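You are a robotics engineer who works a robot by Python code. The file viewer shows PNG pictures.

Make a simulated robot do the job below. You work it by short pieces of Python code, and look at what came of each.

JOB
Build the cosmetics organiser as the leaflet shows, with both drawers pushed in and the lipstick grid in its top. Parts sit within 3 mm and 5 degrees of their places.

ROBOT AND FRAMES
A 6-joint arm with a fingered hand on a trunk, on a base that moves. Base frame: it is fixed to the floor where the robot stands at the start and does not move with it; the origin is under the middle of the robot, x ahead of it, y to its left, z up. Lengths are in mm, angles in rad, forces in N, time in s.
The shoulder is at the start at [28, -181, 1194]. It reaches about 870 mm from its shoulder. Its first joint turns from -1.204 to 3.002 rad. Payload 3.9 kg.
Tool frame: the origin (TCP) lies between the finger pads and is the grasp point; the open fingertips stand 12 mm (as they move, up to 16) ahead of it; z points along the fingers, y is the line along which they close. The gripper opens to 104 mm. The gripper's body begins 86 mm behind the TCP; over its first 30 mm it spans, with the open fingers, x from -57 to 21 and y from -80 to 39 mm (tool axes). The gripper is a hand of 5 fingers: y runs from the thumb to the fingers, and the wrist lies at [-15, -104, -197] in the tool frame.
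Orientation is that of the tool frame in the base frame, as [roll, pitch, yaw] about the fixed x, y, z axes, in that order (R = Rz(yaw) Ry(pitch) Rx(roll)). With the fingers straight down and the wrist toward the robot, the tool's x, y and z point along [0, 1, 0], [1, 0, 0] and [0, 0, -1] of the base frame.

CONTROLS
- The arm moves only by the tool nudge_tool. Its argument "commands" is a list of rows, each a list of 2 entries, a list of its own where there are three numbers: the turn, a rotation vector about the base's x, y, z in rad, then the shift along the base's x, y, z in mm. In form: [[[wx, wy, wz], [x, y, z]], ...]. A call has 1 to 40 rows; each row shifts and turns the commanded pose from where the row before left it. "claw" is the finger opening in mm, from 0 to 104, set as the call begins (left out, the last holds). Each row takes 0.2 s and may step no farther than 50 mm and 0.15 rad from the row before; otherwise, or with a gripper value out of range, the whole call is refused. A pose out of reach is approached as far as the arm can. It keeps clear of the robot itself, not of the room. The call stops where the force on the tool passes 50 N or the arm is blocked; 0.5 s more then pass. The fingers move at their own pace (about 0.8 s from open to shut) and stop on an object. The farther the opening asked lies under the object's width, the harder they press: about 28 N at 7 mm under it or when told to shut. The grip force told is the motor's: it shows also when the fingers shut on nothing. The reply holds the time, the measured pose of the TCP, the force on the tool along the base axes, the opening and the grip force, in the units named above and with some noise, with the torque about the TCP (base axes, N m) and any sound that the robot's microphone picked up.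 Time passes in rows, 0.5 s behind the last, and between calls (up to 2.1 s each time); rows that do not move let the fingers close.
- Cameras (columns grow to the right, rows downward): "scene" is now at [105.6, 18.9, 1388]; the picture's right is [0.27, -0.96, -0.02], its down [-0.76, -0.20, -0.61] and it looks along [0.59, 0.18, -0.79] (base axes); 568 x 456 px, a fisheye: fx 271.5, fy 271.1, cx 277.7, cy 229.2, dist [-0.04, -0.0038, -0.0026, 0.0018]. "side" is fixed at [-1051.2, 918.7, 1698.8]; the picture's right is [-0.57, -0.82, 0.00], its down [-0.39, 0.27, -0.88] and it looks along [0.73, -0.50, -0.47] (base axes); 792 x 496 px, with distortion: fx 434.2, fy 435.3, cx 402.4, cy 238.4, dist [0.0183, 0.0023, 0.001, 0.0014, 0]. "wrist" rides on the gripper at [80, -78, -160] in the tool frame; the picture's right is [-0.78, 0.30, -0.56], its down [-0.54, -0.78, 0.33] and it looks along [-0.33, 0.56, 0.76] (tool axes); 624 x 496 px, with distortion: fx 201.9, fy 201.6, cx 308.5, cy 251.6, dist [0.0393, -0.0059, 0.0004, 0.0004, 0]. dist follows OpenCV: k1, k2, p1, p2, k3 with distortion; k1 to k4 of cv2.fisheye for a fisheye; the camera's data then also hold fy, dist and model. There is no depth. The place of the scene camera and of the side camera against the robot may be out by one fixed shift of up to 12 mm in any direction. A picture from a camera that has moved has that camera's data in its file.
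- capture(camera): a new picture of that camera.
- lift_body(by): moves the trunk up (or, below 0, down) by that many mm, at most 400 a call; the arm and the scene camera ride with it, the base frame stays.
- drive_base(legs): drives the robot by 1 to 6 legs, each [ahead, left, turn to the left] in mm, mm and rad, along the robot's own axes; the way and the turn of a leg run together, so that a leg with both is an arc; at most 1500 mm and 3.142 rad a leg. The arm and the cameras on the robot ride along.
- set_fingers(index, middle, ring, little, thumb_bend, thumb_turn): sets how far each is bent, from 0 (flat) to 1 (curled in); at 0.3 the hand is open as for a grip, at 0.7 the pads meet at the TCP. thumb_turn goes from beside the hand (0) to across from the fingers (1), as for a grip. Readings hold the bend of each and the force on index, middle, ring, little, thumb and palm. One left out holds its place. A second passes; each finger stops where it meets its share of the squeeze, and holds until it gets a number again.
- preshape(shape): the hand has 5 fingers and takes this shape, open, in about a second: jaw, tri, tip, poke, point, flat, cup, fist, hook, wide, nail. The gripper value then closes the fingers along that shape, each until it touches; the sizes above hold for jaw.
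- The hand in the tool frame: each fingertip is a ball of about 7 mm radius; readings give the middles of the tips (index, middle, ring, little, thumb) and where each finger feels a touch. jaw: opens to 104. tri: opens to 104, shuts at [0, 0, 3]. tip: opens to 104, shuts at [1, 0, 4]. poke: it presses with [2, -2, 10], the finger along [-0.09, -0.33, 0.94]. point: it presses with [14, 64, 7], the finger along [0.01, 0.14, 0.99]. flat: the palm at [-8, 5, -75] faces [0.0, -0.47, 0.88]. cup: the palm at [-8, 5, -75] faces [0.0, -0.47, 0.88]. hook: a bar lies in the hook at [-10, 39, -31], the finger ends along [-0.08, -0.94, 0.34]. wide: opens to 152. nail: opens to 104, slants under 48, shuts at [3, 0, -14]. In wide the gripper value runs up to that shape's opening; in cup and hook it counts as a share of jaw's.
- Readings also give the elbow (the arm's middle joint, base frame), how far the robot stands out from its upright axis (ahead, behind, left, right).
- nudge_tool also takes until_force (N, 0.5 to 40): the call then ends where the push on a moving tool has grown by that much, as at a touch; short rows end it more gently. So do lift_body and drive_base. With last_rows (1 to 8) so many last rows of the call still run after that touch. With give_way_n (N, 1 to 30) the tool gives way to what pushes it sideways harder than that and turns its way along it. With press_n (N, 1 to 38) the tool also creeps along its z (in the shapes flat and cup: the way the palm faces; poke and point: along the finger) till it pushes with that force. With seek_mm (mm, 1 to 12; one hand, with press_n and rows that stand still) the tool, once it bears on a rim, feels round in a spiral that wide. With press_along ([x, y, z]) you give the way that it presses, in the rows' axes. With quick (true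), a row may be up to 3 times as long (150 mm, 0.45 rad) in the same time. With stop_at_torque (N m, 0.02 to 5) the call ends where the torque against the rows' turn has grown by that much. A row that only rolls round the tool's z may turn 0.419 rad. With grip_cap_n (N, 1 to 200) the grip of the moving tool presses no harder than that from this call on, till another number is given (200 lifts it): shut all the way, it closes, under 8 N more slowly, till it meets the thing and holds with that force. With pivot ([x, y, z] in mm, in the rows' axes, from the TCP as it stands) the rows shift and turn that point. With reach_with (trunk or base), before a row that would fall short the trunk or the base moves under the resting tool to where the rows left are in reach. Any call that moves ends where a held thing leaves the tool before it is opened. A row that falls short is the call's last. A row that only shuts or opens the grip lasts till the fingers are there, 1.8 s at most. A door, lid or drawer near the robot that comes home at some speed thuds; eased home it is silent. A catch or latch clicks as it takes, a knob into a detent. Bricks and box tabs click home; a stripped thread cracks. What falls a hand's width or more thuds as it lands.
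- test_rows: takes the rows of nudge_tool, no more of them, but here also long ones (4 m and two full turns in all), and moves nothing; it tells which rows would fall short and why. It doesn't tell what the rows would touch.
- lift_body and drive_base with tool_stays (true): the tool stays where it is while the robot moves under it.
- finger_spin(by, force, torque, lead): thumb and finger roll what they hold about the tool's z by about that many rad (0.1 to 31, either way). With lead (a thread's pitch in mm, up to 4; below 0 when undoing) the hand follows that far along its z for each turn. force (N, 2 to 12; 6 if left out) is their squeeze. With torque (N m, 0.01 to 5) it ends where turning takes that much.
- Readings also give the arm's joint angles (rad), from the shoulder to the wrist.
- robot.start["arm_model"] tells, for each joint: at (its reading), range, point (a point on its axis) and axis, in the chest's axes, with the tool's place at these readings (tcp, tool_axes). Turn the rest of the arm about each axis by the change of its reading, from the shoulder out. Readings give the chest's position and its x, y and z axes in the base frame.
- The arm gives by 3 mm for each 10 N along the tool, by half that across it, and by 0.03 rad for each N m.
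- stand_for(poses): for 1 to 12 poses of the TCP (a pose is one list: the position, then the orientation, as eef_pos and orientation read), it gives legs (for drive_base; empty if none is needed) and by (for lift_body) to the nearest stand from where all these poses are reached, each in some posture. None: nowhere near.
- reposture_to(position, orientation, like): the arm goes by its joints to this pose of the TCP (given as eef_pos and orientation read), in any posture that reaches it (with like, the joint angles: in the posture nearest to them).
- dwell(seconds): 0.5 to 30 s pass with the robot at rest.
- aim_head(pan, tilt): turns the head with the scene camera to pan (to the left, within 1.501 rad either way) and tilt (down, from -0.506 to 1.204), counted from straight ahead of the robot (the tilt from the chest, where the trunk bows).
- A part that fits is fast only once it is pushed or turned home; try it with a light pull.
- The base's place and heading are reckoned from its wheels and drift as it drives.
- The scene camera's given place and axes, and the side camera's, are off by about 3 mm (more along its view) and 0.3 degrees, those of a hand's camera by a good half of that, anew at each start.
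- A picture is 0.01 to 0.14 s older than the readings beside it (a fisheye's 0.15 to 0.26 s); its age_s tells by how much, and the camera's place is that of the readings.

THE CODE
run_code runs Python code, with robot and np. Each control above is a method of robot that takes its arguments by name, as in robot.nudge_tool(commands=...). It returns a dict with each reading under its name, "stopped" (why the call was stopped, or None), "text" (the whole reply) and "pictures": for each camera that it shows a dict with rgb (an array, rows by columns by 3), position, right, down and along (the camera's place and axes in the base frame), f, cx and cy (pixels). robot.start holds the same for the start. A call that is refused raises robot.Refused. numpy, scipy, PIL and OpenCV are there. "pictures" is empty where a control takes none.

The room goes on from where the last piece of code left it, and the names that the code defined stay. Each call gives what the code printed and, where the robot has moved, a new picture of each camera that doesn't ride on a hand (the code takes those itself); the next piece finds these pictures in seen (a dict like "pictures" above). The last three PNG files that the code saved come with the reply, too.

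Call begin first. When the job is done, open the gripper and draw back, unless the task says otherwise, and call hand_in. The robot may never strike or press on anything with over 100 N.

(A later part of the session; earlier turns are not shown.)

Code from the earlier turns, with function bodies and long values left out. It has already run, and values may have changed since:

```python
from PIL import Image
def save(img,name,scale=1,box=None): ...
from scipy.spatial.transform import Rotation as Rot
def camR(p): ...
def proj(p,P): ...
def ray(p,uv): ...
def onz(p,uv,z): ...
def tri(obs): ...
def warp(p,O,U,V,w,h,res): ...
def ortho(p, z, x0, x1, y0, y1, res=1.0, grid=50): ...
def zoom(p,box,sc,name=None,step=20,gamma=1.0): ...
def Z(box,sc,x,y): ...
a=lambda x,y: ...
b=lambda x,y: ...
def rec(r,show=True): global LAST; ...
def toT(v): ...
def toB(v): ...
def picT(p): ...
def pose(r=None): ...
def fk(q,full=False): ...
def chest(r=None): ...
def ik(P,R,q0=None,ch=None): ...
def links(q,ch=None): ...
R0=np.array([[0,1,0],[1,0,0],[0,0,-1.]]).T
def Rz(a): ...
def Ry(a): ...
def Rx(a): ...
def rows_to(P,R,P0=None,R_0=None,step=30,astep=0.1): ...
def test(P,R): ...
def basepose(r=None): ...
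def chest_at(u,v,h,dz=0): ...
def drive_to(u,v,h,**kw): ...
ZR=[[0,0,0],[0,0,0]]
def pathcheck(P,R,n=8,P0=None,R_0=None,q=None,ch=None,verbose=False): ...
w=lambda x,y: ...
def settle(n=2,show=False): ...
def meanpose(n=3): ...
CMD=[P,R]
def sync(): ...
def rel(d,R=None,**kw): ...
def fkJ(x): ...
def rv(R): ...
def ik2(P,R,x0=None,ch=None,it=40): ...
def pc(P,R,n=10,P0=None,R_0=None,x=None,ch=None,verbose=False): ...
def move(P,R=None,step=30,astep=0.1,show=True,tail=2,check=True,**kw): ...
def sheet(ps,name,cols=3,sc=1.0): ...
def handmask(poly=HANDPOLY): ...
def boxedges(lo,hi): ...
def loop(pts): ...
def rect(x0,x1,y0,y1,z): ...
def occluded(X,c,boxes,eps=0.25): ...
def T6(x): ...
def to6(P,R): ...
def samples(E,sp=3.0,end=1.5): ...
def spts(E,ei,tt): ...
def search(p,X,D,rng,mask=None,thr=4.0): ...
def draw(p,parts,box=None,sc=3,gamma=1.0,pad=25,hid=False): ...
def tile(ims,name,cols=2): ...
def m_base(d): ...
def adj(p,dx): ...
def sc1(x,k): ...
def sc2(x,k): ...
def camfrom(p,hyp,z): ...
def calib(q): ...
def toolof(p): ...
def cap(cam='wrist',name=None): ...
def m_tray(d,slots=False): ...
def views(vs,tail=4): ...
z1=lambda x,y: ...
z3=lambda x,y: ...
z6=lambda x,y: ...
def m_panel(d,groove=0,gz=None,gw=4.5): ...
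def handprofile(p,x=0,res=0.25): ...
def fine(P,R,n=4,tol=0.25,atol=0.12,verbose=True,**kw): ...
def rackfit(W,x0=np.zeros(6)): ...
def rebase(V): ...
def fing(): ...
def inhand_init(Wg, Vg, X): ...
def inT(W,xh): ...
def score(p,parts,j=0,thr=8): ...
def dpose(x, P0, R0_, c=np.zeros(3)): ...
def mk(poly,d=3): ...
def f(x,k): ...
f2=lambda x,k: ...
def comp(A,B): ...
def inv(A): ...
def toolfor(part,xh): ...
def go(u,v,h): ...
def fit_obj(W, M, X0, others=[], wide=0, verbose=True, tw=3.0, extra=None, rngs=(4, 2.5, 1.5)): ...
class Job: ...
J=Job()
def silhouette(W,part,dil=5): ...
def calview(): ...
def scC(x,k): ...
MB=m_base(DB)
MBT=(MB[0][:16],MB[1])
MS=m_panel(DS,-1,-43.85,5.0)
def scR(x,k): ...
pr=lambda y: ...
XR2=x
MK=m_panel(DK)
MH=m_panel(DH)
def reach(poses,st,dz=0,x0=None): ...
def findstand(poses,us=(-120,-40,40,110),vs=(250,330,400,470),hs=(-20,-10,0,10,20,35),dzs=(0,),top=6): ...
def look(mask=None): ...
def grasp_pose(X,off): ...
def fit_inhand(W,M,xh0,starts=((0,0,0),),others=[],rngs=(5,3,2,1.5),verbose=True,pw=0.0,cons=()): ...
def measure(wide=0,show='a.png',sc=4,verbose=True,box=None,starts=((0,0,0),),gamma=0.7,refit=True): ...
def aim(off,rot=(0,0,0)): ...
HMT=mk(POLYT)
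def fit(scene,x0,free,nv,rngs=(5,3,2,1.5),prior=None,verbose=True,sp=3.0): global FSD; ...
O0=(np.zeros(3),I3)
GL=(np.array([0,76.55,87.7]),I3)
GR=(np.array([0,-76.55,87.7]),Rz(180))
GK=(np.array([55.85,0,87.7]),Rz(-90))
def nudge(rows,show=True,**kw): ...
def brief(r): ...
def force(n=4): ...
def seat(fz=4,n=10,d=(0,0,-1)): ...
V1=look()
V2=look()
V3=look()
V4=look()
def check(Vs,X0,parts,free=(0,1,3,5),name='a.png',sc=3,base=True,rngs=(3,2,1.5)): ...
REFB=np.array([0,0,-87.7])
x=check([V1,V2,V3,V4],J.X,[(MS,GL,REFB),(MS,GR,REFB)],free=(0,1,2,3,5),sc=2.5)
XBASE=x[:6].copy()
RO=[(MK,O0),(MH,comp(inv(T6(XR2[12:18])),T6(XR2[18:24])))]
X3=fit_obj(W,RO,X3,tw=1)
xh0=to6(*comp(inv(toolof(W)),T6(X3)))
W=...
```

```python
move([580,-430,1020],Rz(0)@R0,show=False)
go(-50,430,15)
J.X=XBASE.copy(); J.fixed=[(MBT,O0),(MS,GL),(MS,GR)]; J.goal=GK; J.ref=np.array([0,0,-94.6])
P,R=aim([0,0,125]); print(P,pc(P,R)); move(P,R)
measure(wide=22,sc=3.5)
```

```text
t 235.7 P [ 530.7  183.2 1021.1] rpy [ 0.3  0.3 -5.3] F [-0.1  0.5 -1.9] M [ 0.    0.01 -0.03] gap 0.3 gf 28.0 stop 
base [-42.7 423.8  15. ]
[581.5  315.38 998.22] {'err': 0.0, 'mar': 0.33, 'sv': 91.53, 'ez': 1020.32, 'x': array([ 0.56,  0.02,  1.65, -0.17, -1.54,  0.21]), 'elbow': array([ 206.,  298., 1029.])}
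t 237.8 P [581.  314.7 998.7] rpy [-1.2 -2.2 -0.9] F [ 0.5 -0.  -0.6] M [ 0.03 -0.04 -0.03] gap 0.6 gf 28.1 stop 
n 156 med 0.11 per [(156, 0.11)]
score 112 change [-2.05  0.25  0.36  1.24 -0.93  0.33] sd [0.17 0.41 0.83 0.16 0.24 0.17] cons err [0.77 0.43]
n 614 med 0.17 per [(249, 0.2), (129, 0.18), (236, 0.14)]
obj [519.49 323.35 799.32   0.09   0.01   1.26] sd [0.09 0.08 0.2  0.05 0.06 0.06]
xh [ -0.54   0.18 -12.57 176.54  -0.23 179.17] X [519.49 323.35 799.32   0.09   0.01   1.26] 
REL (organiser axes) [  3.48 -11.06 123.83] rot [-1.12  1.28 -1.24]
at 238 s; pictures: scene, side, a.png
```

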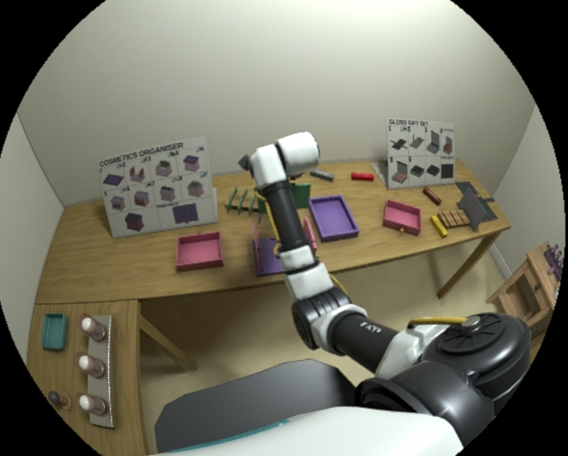

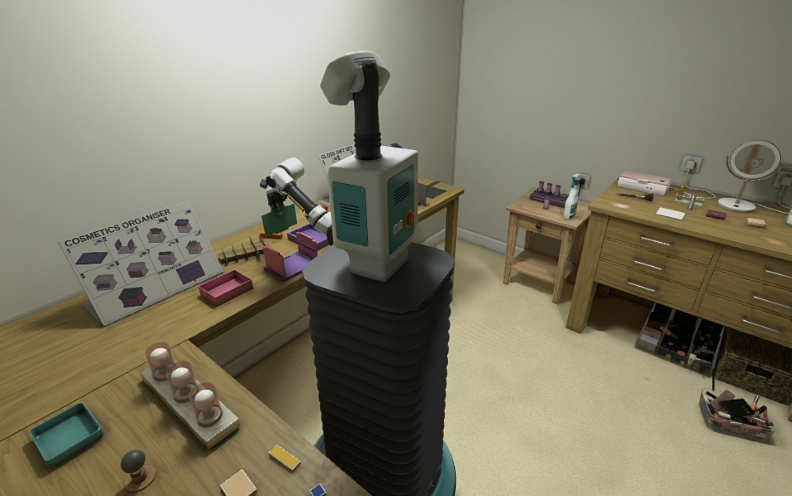

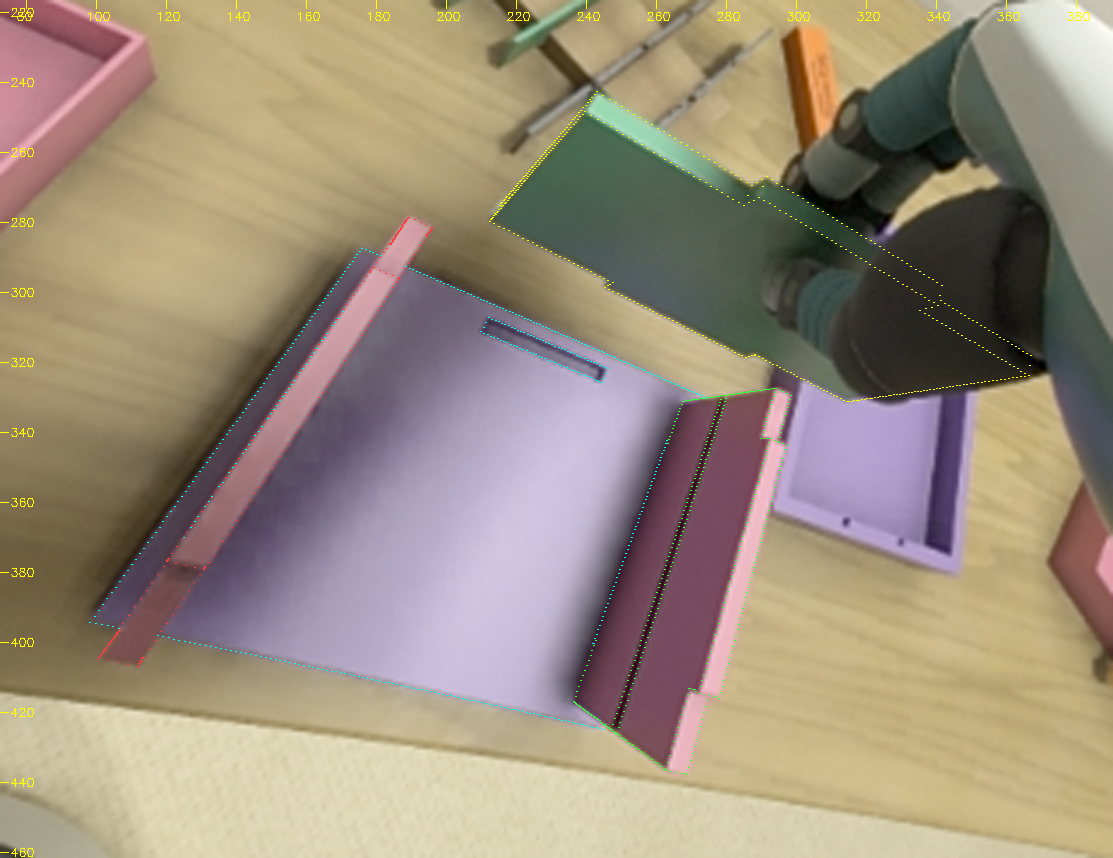

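```python
def align(off,n=5,tol=0.4,atol=0.3,axes=(0,1),rot=(0,0,0),step=10):
    off=np.array(off,float); first=True
    for i in range(n):
        P,R=aim(off,rot); d=P-CMD[0]; w_=rv(R@CMD[1].T)
        if np.linalg.norm(d)<2.0 and np.degrees(np.linalg.norm(w_))<1:
            P=CMD[0]+0.6*d; R=Rot.from_rotvec(0.6*w_).as_matrix()@CMD[1]
        r=move(P,R,step=step,show=False,tail=2,until_force=4)
        e=measure(show=None,verbose=False)-off; a=J.goal[1]@np.degrees(rv(J.rel[1]))-rot
        if r['stopped']: print('STOP',r['stopped'][:60]); return False
        if np.abs(e[list(axes)]).max()<tol and np.abs(a).max()<atol: return True
    return False
align([0,0,105],n=1); align([0,0,93])
r=rel([0,0,-20],step=2,until_force=2.5)
measure(sc=5,verbose=False)
```

```text
xh [ -0.76   0.2  -12.55 176.55  -0.37 179.27] X [518.96 322.76 800.45   0.03   0.04   1.18] 
REL (organiser axes) [  0.9    0.96 103.88] rot [ 0.49 -0.29 -0.29]
xh [ -0.75   0.22 -12.6  176.5   -0.47 179.19] X [517.99 322.48 799.06   0.04   0.04   1.31] 
REL (organiser axes) [ 0.94  0.04 94.45] rot [-0.12  0.03  0.23]
xh [ -0.72   0.13 -12.67 176.56  -0.45 179.17] X [518.47 322.69 798.24   0.03   0.03   1.27] 
REL (organiser axes) [ 0.01 -0.27 94.45] rot [-0.13 -0.12  0.31]
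xh [ -0.7    0.11 -12.68 176.59  -0.39 179.18] X [518.65 323.27 798.87   0.03   0.04   1.21] 
REL (organiser axes) [-0.65 -0.66 92.97] rot [-0.07  0.26  0.04]
xh [ -0.7    0.12 -12.67 176.59  -0.42 179.18] X [518.4  323.18 798.92   0.04   0.04   1.18] 
REL (organiser axes) [-0.23 -0.12 92.93] rot [-0.04  0.26  0.07]
t 245.8 P [575.3 325.2 947. ] rpy [-0.3 -3.1  0.5] F [-0.4 -0.3 -0.8] M [0.   0.01 0.  ] gap 0.6 gf 28.2 stop 
xh [ -0.81  -0.16 -12.75 176.87  -0.8  178.53] X [518.09 323.03 799.25   0.07   0.04   1.23] 
REL (organiser axes) [ 0.26  0.54 72.67] rot [ 0.34 -0.01  0.7 ]
at 246 s; pictures: scene, side, a.png
```

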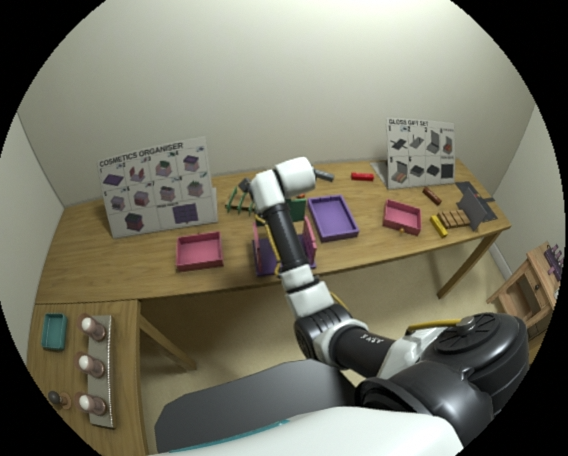

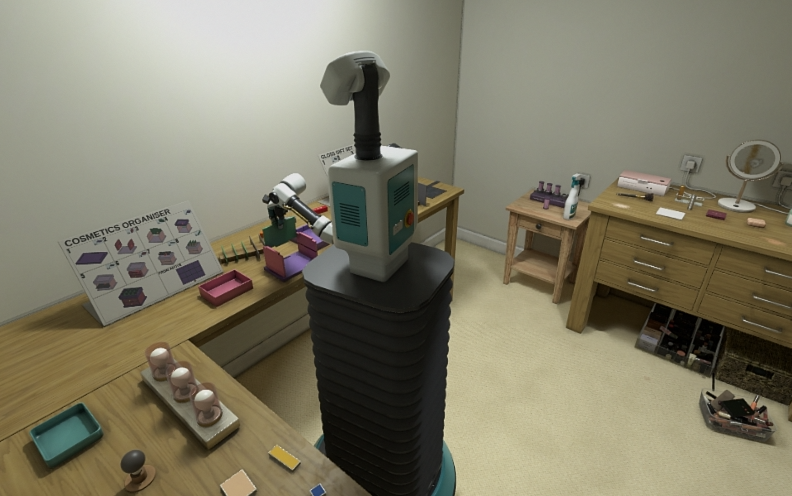

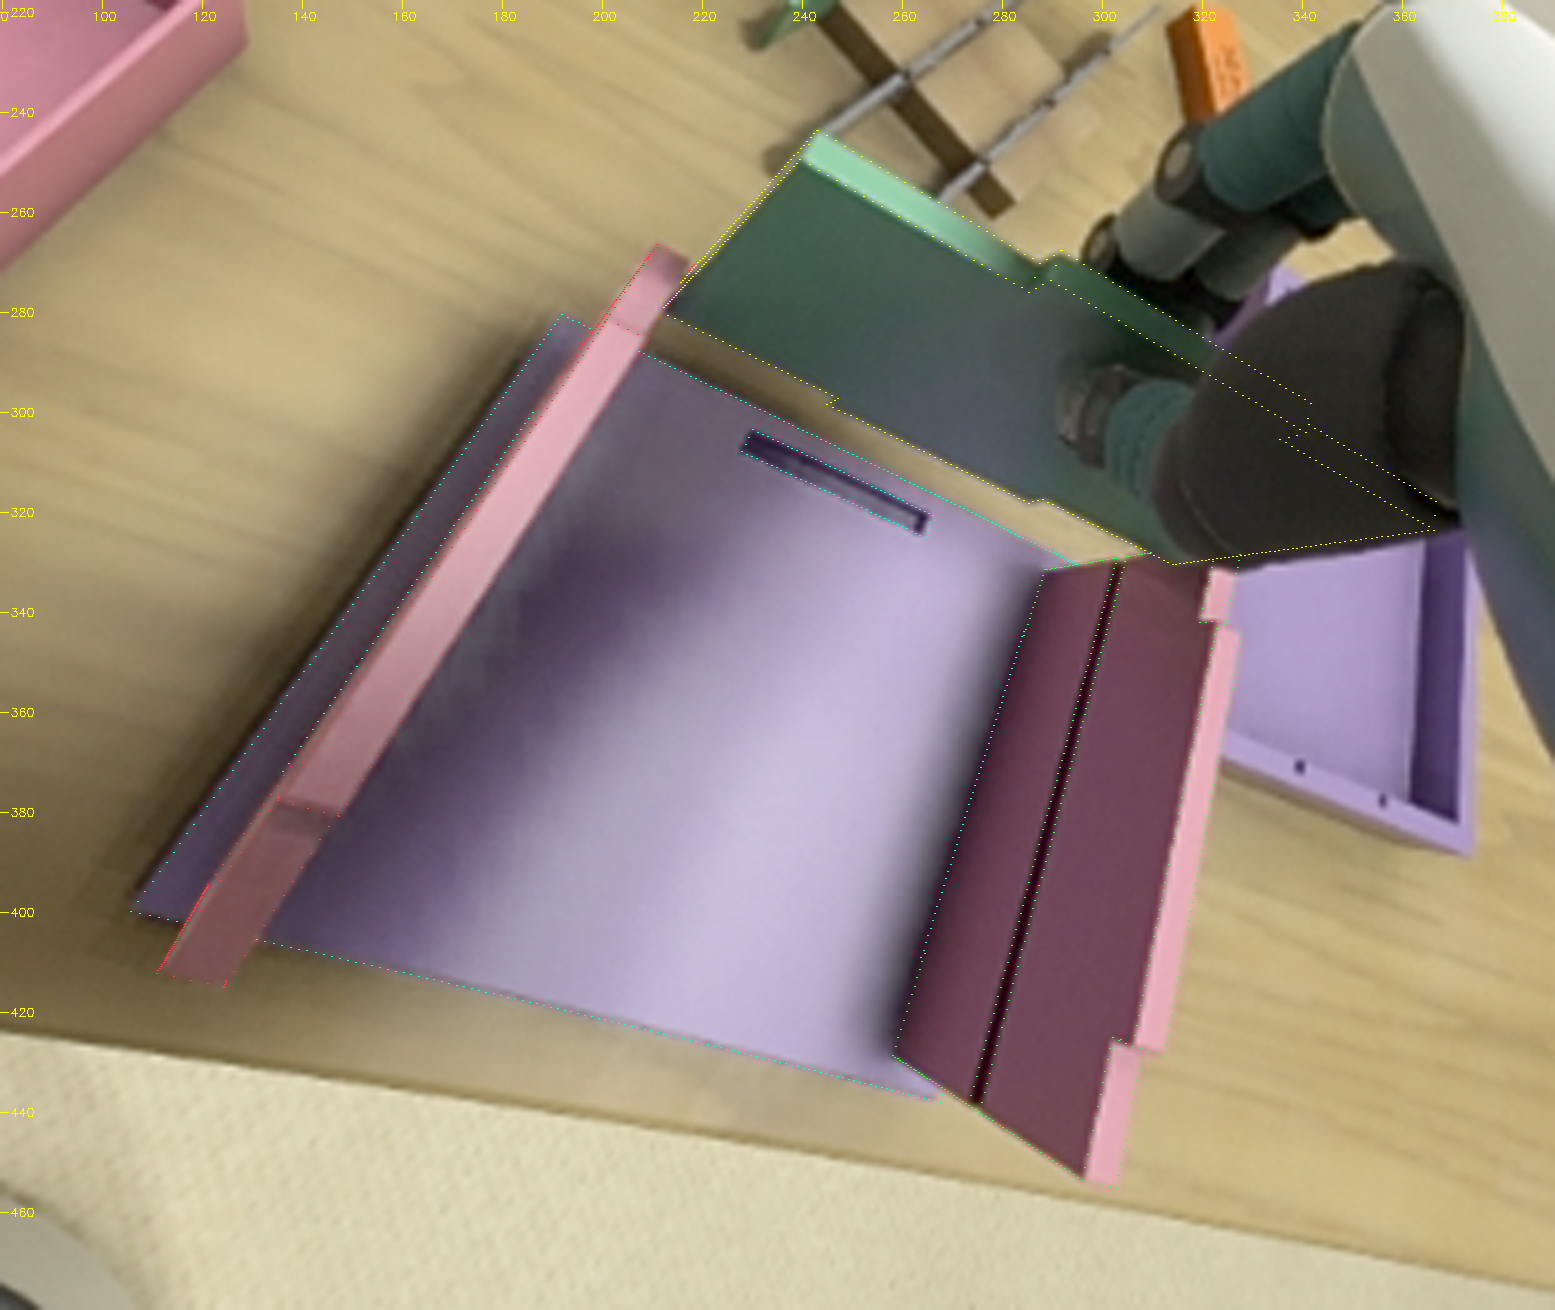

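```python
ok=True
for h in (50,28):
    align([0,0,h],n=1,step=4)
    if LAST['stopped']: ok=False; break
if ok:
    align([0,0,10],n=5,tol=0.35,atol=0.35,step=4)
    r=rel([0,0,-11],step=1,until_force=4,tail=0); print(force())
measure(sc=6,verbose=False,box=(170,225,390,370))
```

```text
xh [ -0.76  -0.05 -12.63 176.8   -0.55 178.74] X [518.28 323.59 799.27   0.05   0.04   1.21] 
REL (organiser axes) [ 0.15 -1.18 49.87] rot [-0.42 -0.18 -0.54]
xh [ -0.73  -0.08 -12.74 176.75  -0.19 178.67] X [518.97 323.   798.85   0.06   0.     1.15] 
REL (organiser axes) [-0.33  0.3  28.49] rot [-0.22 -0.24  0.06]
xh [ -1.3   -0.79 -12.29 176.41   0.51 179.49] X [518.56 323.3  799.06   0.01  -0.01   1.35] 
REL (organiser axes) [-1.34 -2.42  9.31] rot [-0.8   0.69 -0.83]
xh [ -1.41  -1.47 -12.93 177.78  -0.23 178.2 ] X [517.82 320.91 796.85  -0.08  -0.     1.09] 
REL (organiser axes) [ 2.08  3.77 12.85] rot [ 0.86 -1.21  1.6 ]
xh [ -0.78  -0.81 -12.97 177.65  -0.56 178.85] X [518.33 321.96 798.98   0.05   0.04   1.13] 
REL (organiser axes) [0.57 0.35 7.97] rot [ 0.37 -0.36 -0.45]
xh [ -0.5   -0.68 -12.65 177.1   -0.46 178.31] X [519.14 322.11 801.14   0.07   0.01   1.39] 
REL (organiser axes) [-2.   -0.21  7.51] rot [-0.08  0.88 -0.18]
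xh [  0.01  -1.65 -12.81 177.69   2.37 178.11] X [519.18 321.79 803.1    0.     0.01   1.45] 
REL (organiser axes) [ 0.09 -4.12  8.27] rot [-2.92 -0.65  0.3 ]
t 257.8 P [577.8 324.8 879.3] rpy [-0.6 -2.8 -0.1] F [-0.6 -0.2  0. ] M [-0.02 -0.   -0.01] gap 0.2 gf 28.4 stop stopped in row 10: the force on the tool changed by as much as was ask
[ 0.08 -0.44  0.2 ]
xh [ -0.24  -1.63 -12.8  178.26   4.81 176.42] X [519.37 321.12 804.36   0.05  -0.01   1.47] 
REL (organiser axes) [ 0.99 -7.92  0.4 ] rot [-5.55 -1.18  1.98]
at 259 s; pictures: scene, side, a.png
```

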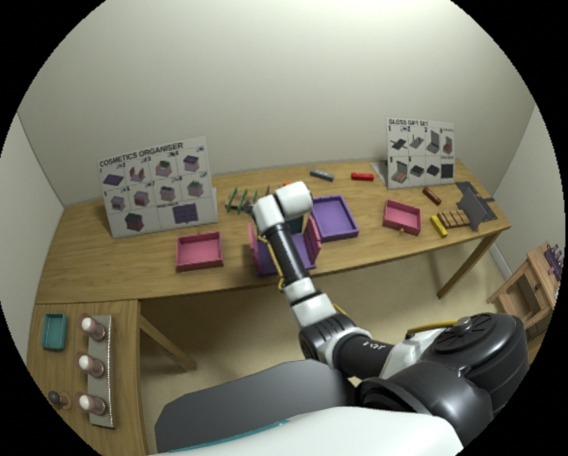

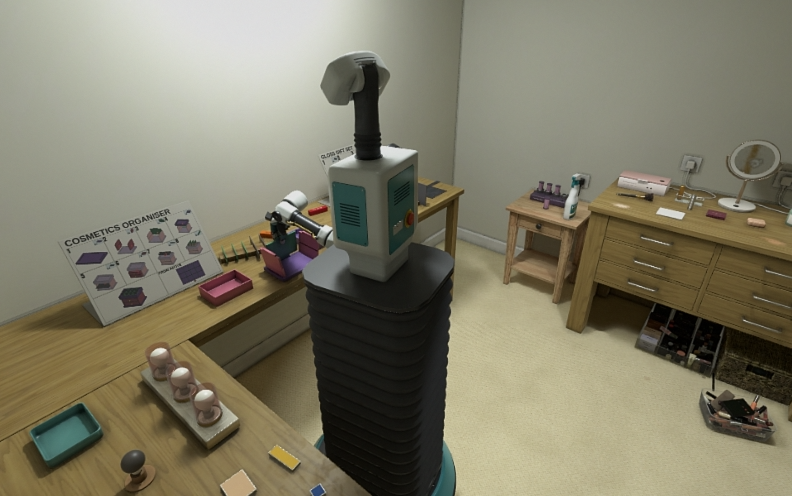

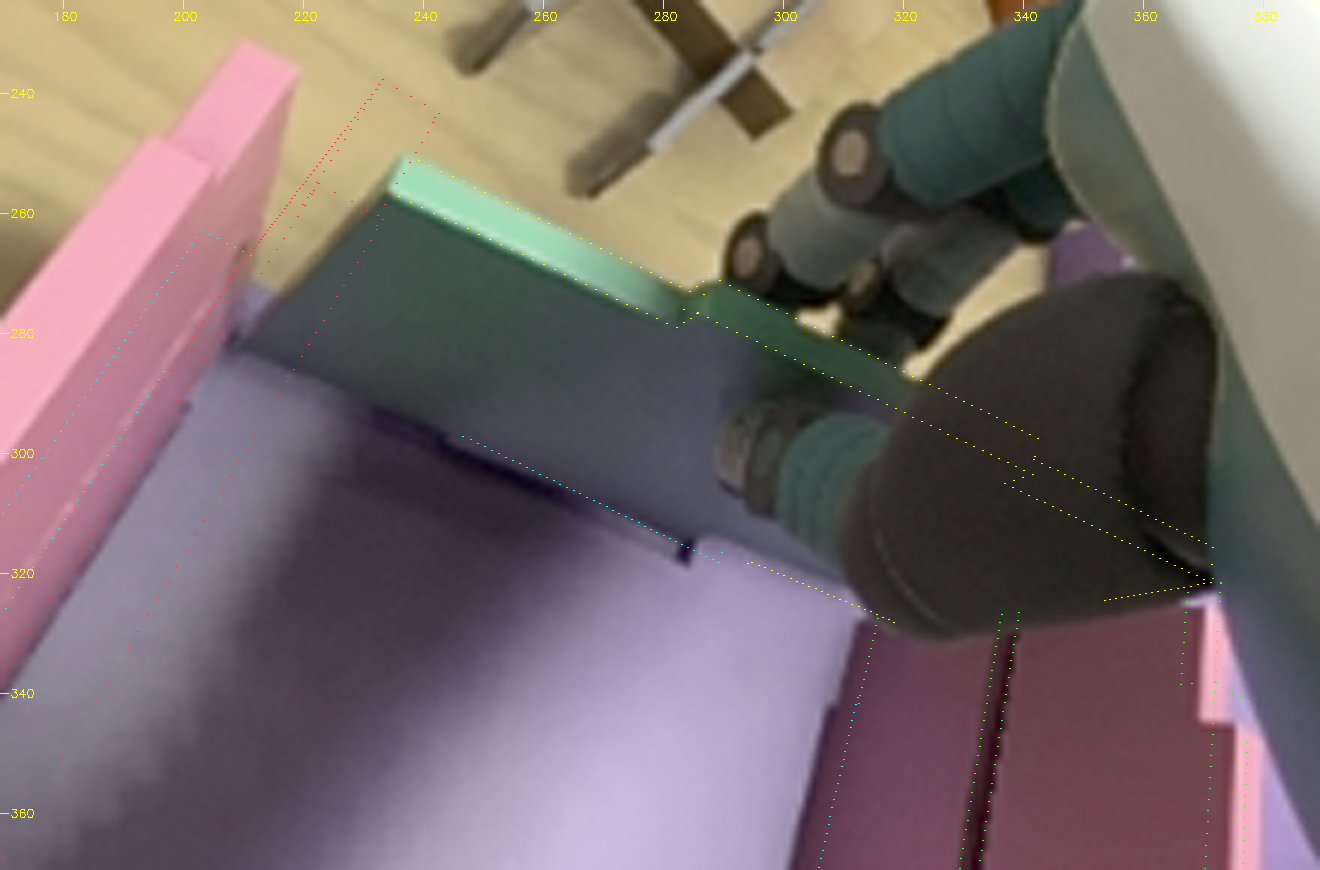

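```python
W=J.W
zoom(W,(40,190,420,496),4,'a.png',gamma=0.7)
S=cap('scene'); D=cap('side')
tile([zoom(S,(230,180,340,290),7),zoom(D,(245,210,335,290),9)],'b.png')
print(force(), LAST['touch'])
```

```text
[ 0.01 -0.32  0.9 ] [[10.9, 3.2, 4.0], [-6.7, 0.5, 3.8], None, None, [2.4, -4.1, 3.5]]
at 260 s; pictures: scene, side, a.png, b.png
```

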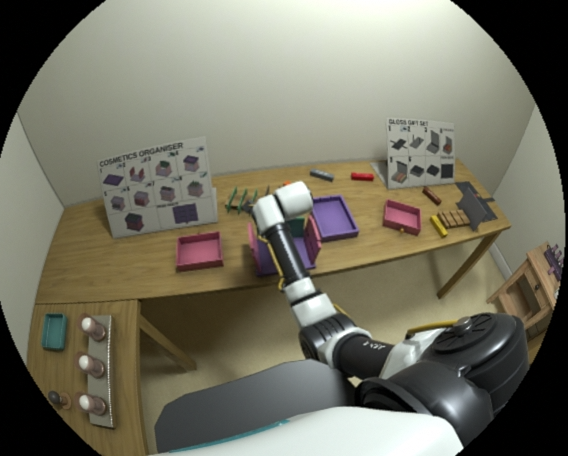

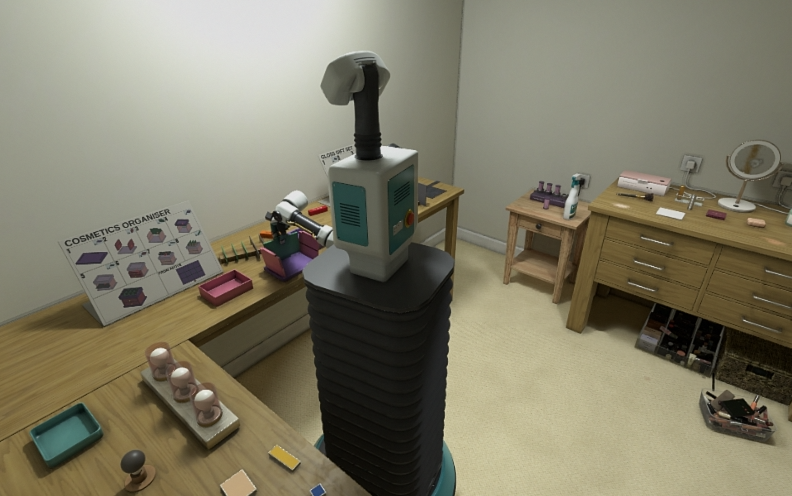

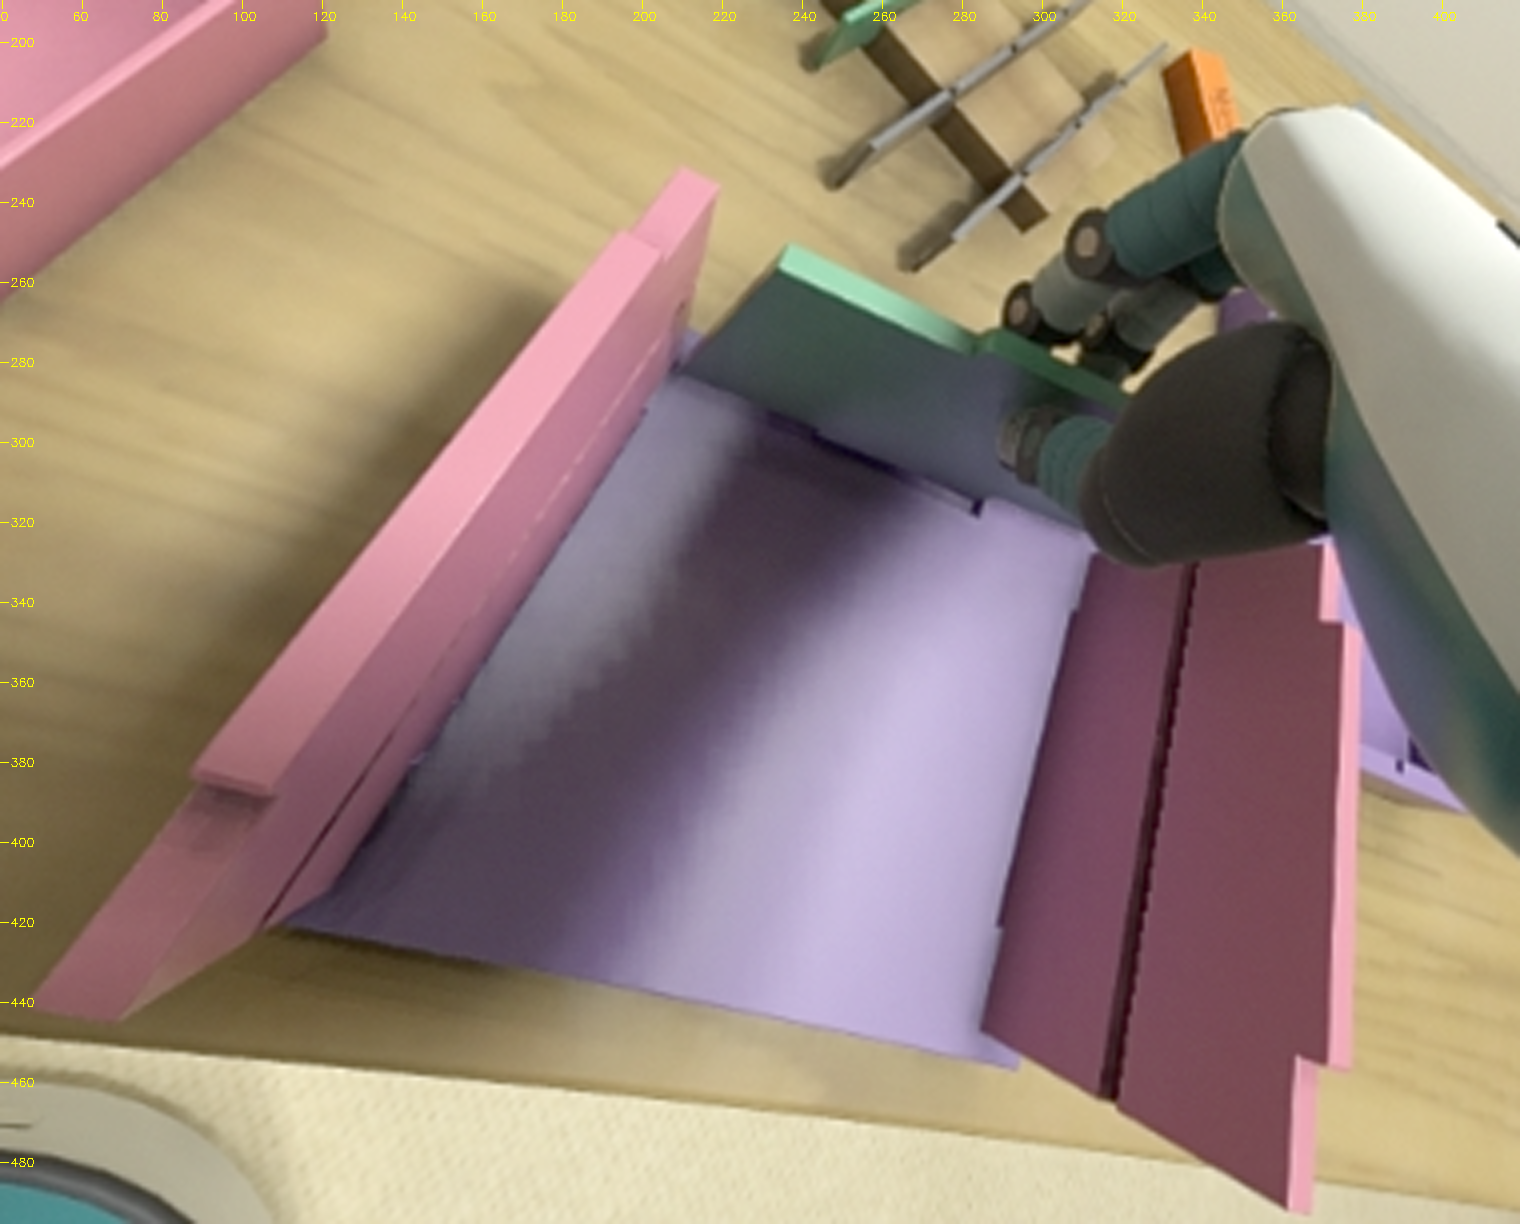

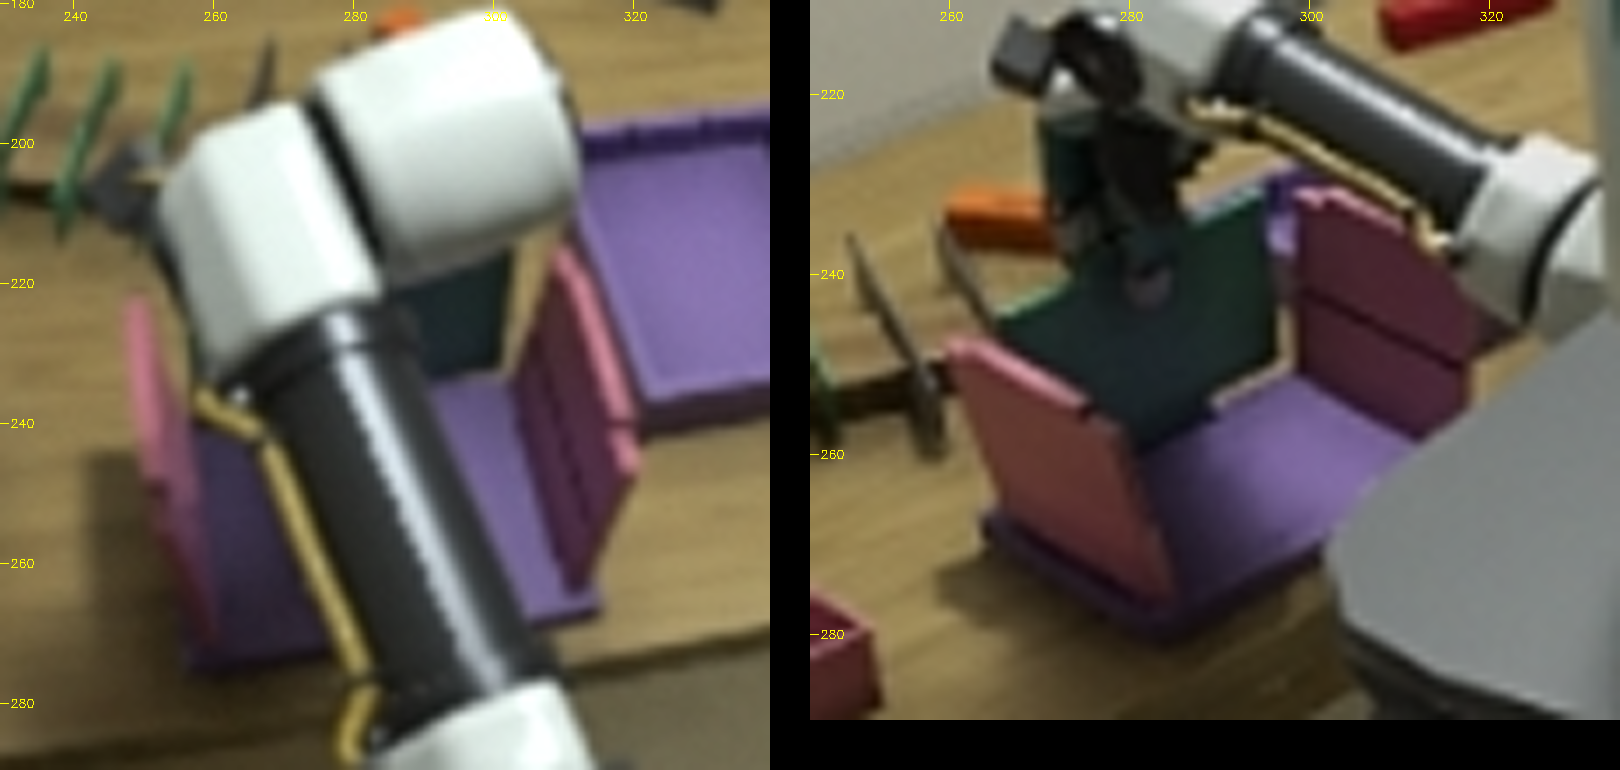

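```python
rel([0,0,30],step=3,until_force=4); rel([0,0,95],step=10,until_force=4)
W=look(HMT)
J.xh=fit_inhand(W,MK,np.array([-0.7,0,-12.7,176.7,-0.5,178.8]),[(0,0,0),(0,0,-3),(0,3,0),(0,-3,0)],cons=J.cons); print(J.xh)
held=(*MK,*inT(W,J.xh)); W2=dict(W); W2['mask']=HMT|silhouette(W,held,7)
def sides(x):
    return [(MS,dpose(np.r_[x[0],x[1],x[2],x[3],0,x[4]],*GL,c=np.array([0,76.55,0]))),(MS,dpose(np.r_[x[5],x[6],x[7],x[8],0,x[9]],*GR,c=np.array([0,-76.55,0])))]
def fit_sides(W2,X0,S0_,held=None,starts=None,verbose=True):
    oth=[([],held[1],held[2],held[3])] if held else []
    f=lambda x,k:(W2,[(*MBT,*T6(x))]+[(*m,*comp(T6(x),g)) for m,g in sides(x[6:])]+oth)
    pr=lambda y:np.r_[y[3:5]*8,y[[6,7,8,10,11,12,13,15]]*0.7]
    x=np.r_[X0,S0_]
    for j,idx in ((1,9),(2,14)):
        best=None
        for a_ in np.arange(-18,18.1,0.5):
            y=x.copy(); y[idx]=a_; y[idx-1]=abs(a_)*0.07; sc=score(*f(y,0),j=j)
            if best is None or sc>best[0]: best=(sc,y)
        x=best[1]
    x=fit(f,x,range(16),1,rngs=(3,2,1.5),prior=pr,verbose=verbose)
    print('X',x[:6],'left',x[6:11],'right',x[11:16]); return x,f
XS,f=fit_sides(W2,np.array([518.4,323.2,799,0,0,1.2]),np.zeros(10),held)
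Image.fromarray(draw(W,f(XS,0)[1][:3]+[held],sc=4,gamma=.7)).save('a.png')
```

```text
t 262.2 P [577.3 322.8 909.6] rpy [-0.3 -3.  -0.1] F [ 0.4  0.8 -0.8] M [ 0.01 -0.01 -0.03] gap 0.1 gf 28.2 stop 
t 266.6 P [ 576.5  324.  1003.4] rpy [-0.3 -2.9 -0.1] F [-0.4 -0.7 -0.7] M [ 0.01  0.01 -0.01] gap 0.1 gf 27.7 stop 
n 162 med 0.1 per [(162, 0.1)]
score 125 change [ 1.25  0.05  0.42  0.56 -0.42  1.98] sd [0.16 0.38 0.78 0.16 0.25 0.17] cons err [0.89 0.73]
[   0.65    0.15  -12.28  176.13   -0.08 -179.22]
n 693 med 0.13 per [(211, 0.2), (241, 0.18), (241, 0.08)]
X [518.37 323.95 798.67  -0.     0.02   1.22] left [-0.51  0.73  1.03 -8.72 -0.06] right [-0.63 -0.55  1.14  9.6   0.15]
at 267 s; pictures: scene, side, a.png
```

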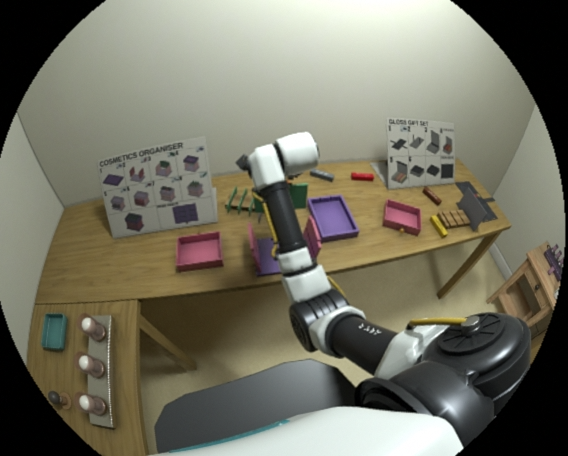

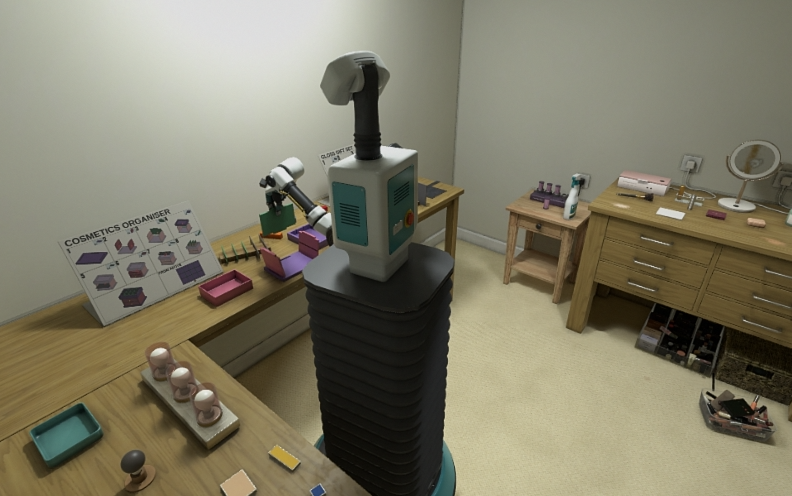

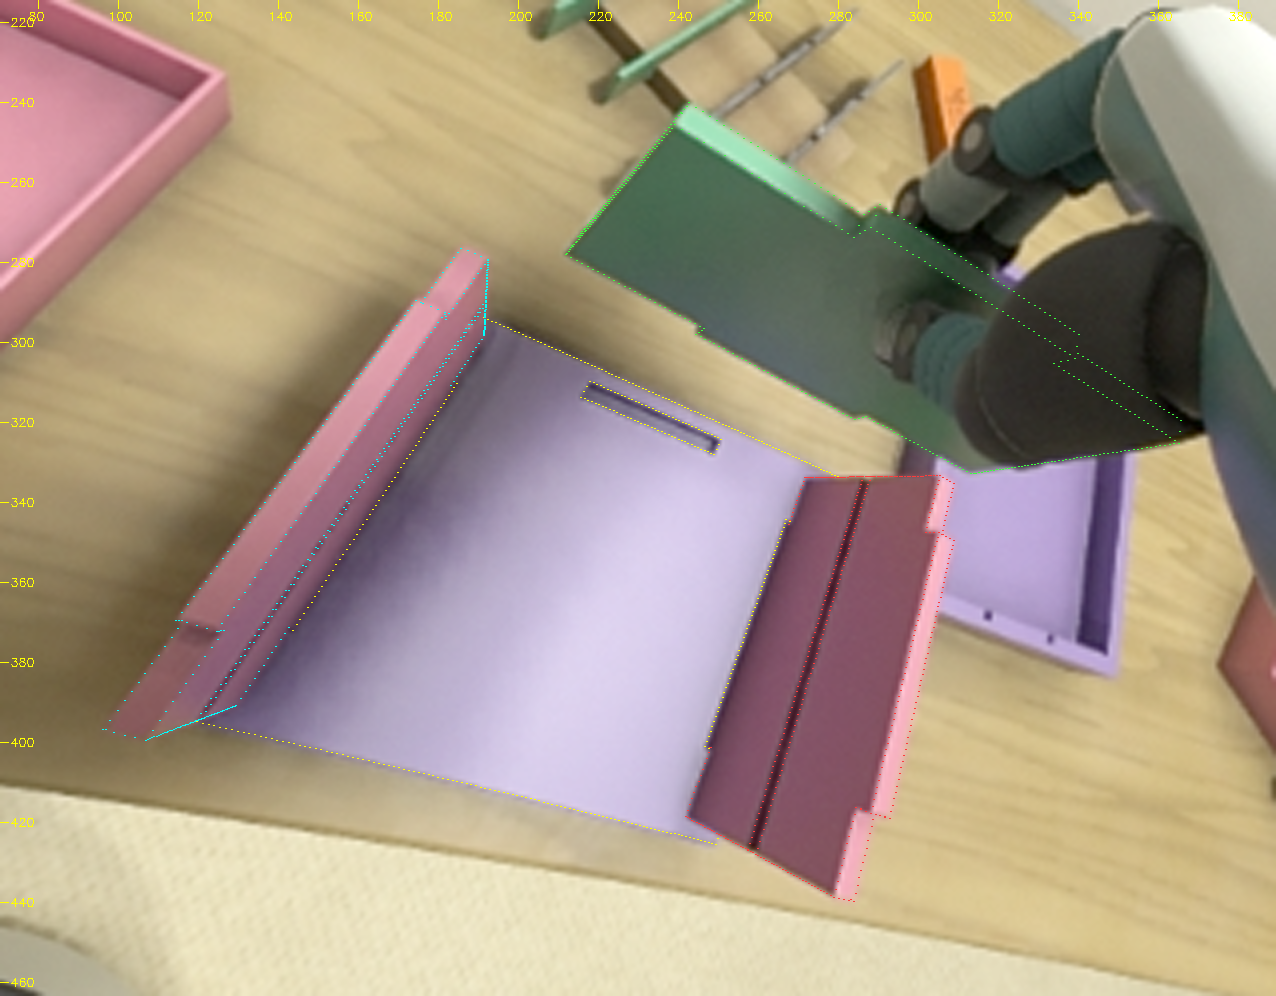

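```python
J.X=XS[:6].copy()
# aim() offsets are from the back's goal (55.85,0,0)
def back_at(u,v,h): return aim([u-55.85,v,h])
for v in (-178,178): print(pc(*back_at(0,v,76)), pc(*back_at(0,v,125)))
move(*back_at(0,-182,125),show=False); move(*back_at(0,-182,76),step=8,until_force=3)
W=look(HMT); J.xh=fit_inhand(W,MK,J.xh,cons=J.cons,rngs=(3,2,1.5)); held=(*MK,*inT(W,J.xh)); W2=dict(W); W2['mask']=HMT|silhouette(W,held,7)
zoom(W,(0,150,420,496),3.5,'a.png',gamma=0.7)
```

```text
{'err': 0.01, 'mar': 0.45, 'sv': 85.0, 'ez': 1008.57, 'x': array([ 0.08,  0.69,  1.91,  0.43, -1.25,  0.45]), 'elbow': array([ 115.,   62., 1045.])} {'err': 0.03, 'mar': 0.43, 'sv': 67.7, 'ez': 1014.61, 'x': array([ 0.13,  0.78,  1.99,  0.51, -1.35,  0.51]), 'elbow': array([ 129.,   43., 1068.])}
{'err': 72.06, 'mar': 0.0, 'sv': 129.32, 'ez': 1024.77, 'x': array([ 0.42, -0.4 ,  1.54, -0.68, -1.26,  0.24]), 'elbow': array([ 124.,  416., 1029.])} {'err': 89.81, 'mar': 0.0, 'sv': 133.65, 'ez': 1027.46, 'x': array([ 0.49, -0.4 ,  1.61, -0.7 , -1.38,  0.18]), 'elbow': array([ 142.,  421., 1041.])}
t 271.5 P [523.2 141.3 950.6] rpy [ 0.1 -4.   2. ] F [ 0.5  0.3 -0.9] M [ 0.02 -0.03  0.01] gap 0.2 gf 28.3 stop 
n 126 med 0.25 per [(126, 0.25)]
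score 67 change [-0.71  1.22  0.53  1.55 -0.76  1.11] sd [0.16 0.45 0.94 0.35 0.23 0.45] cons err [-0.32  1.15]
at 272 s; pictures: scene, side, a.png
```

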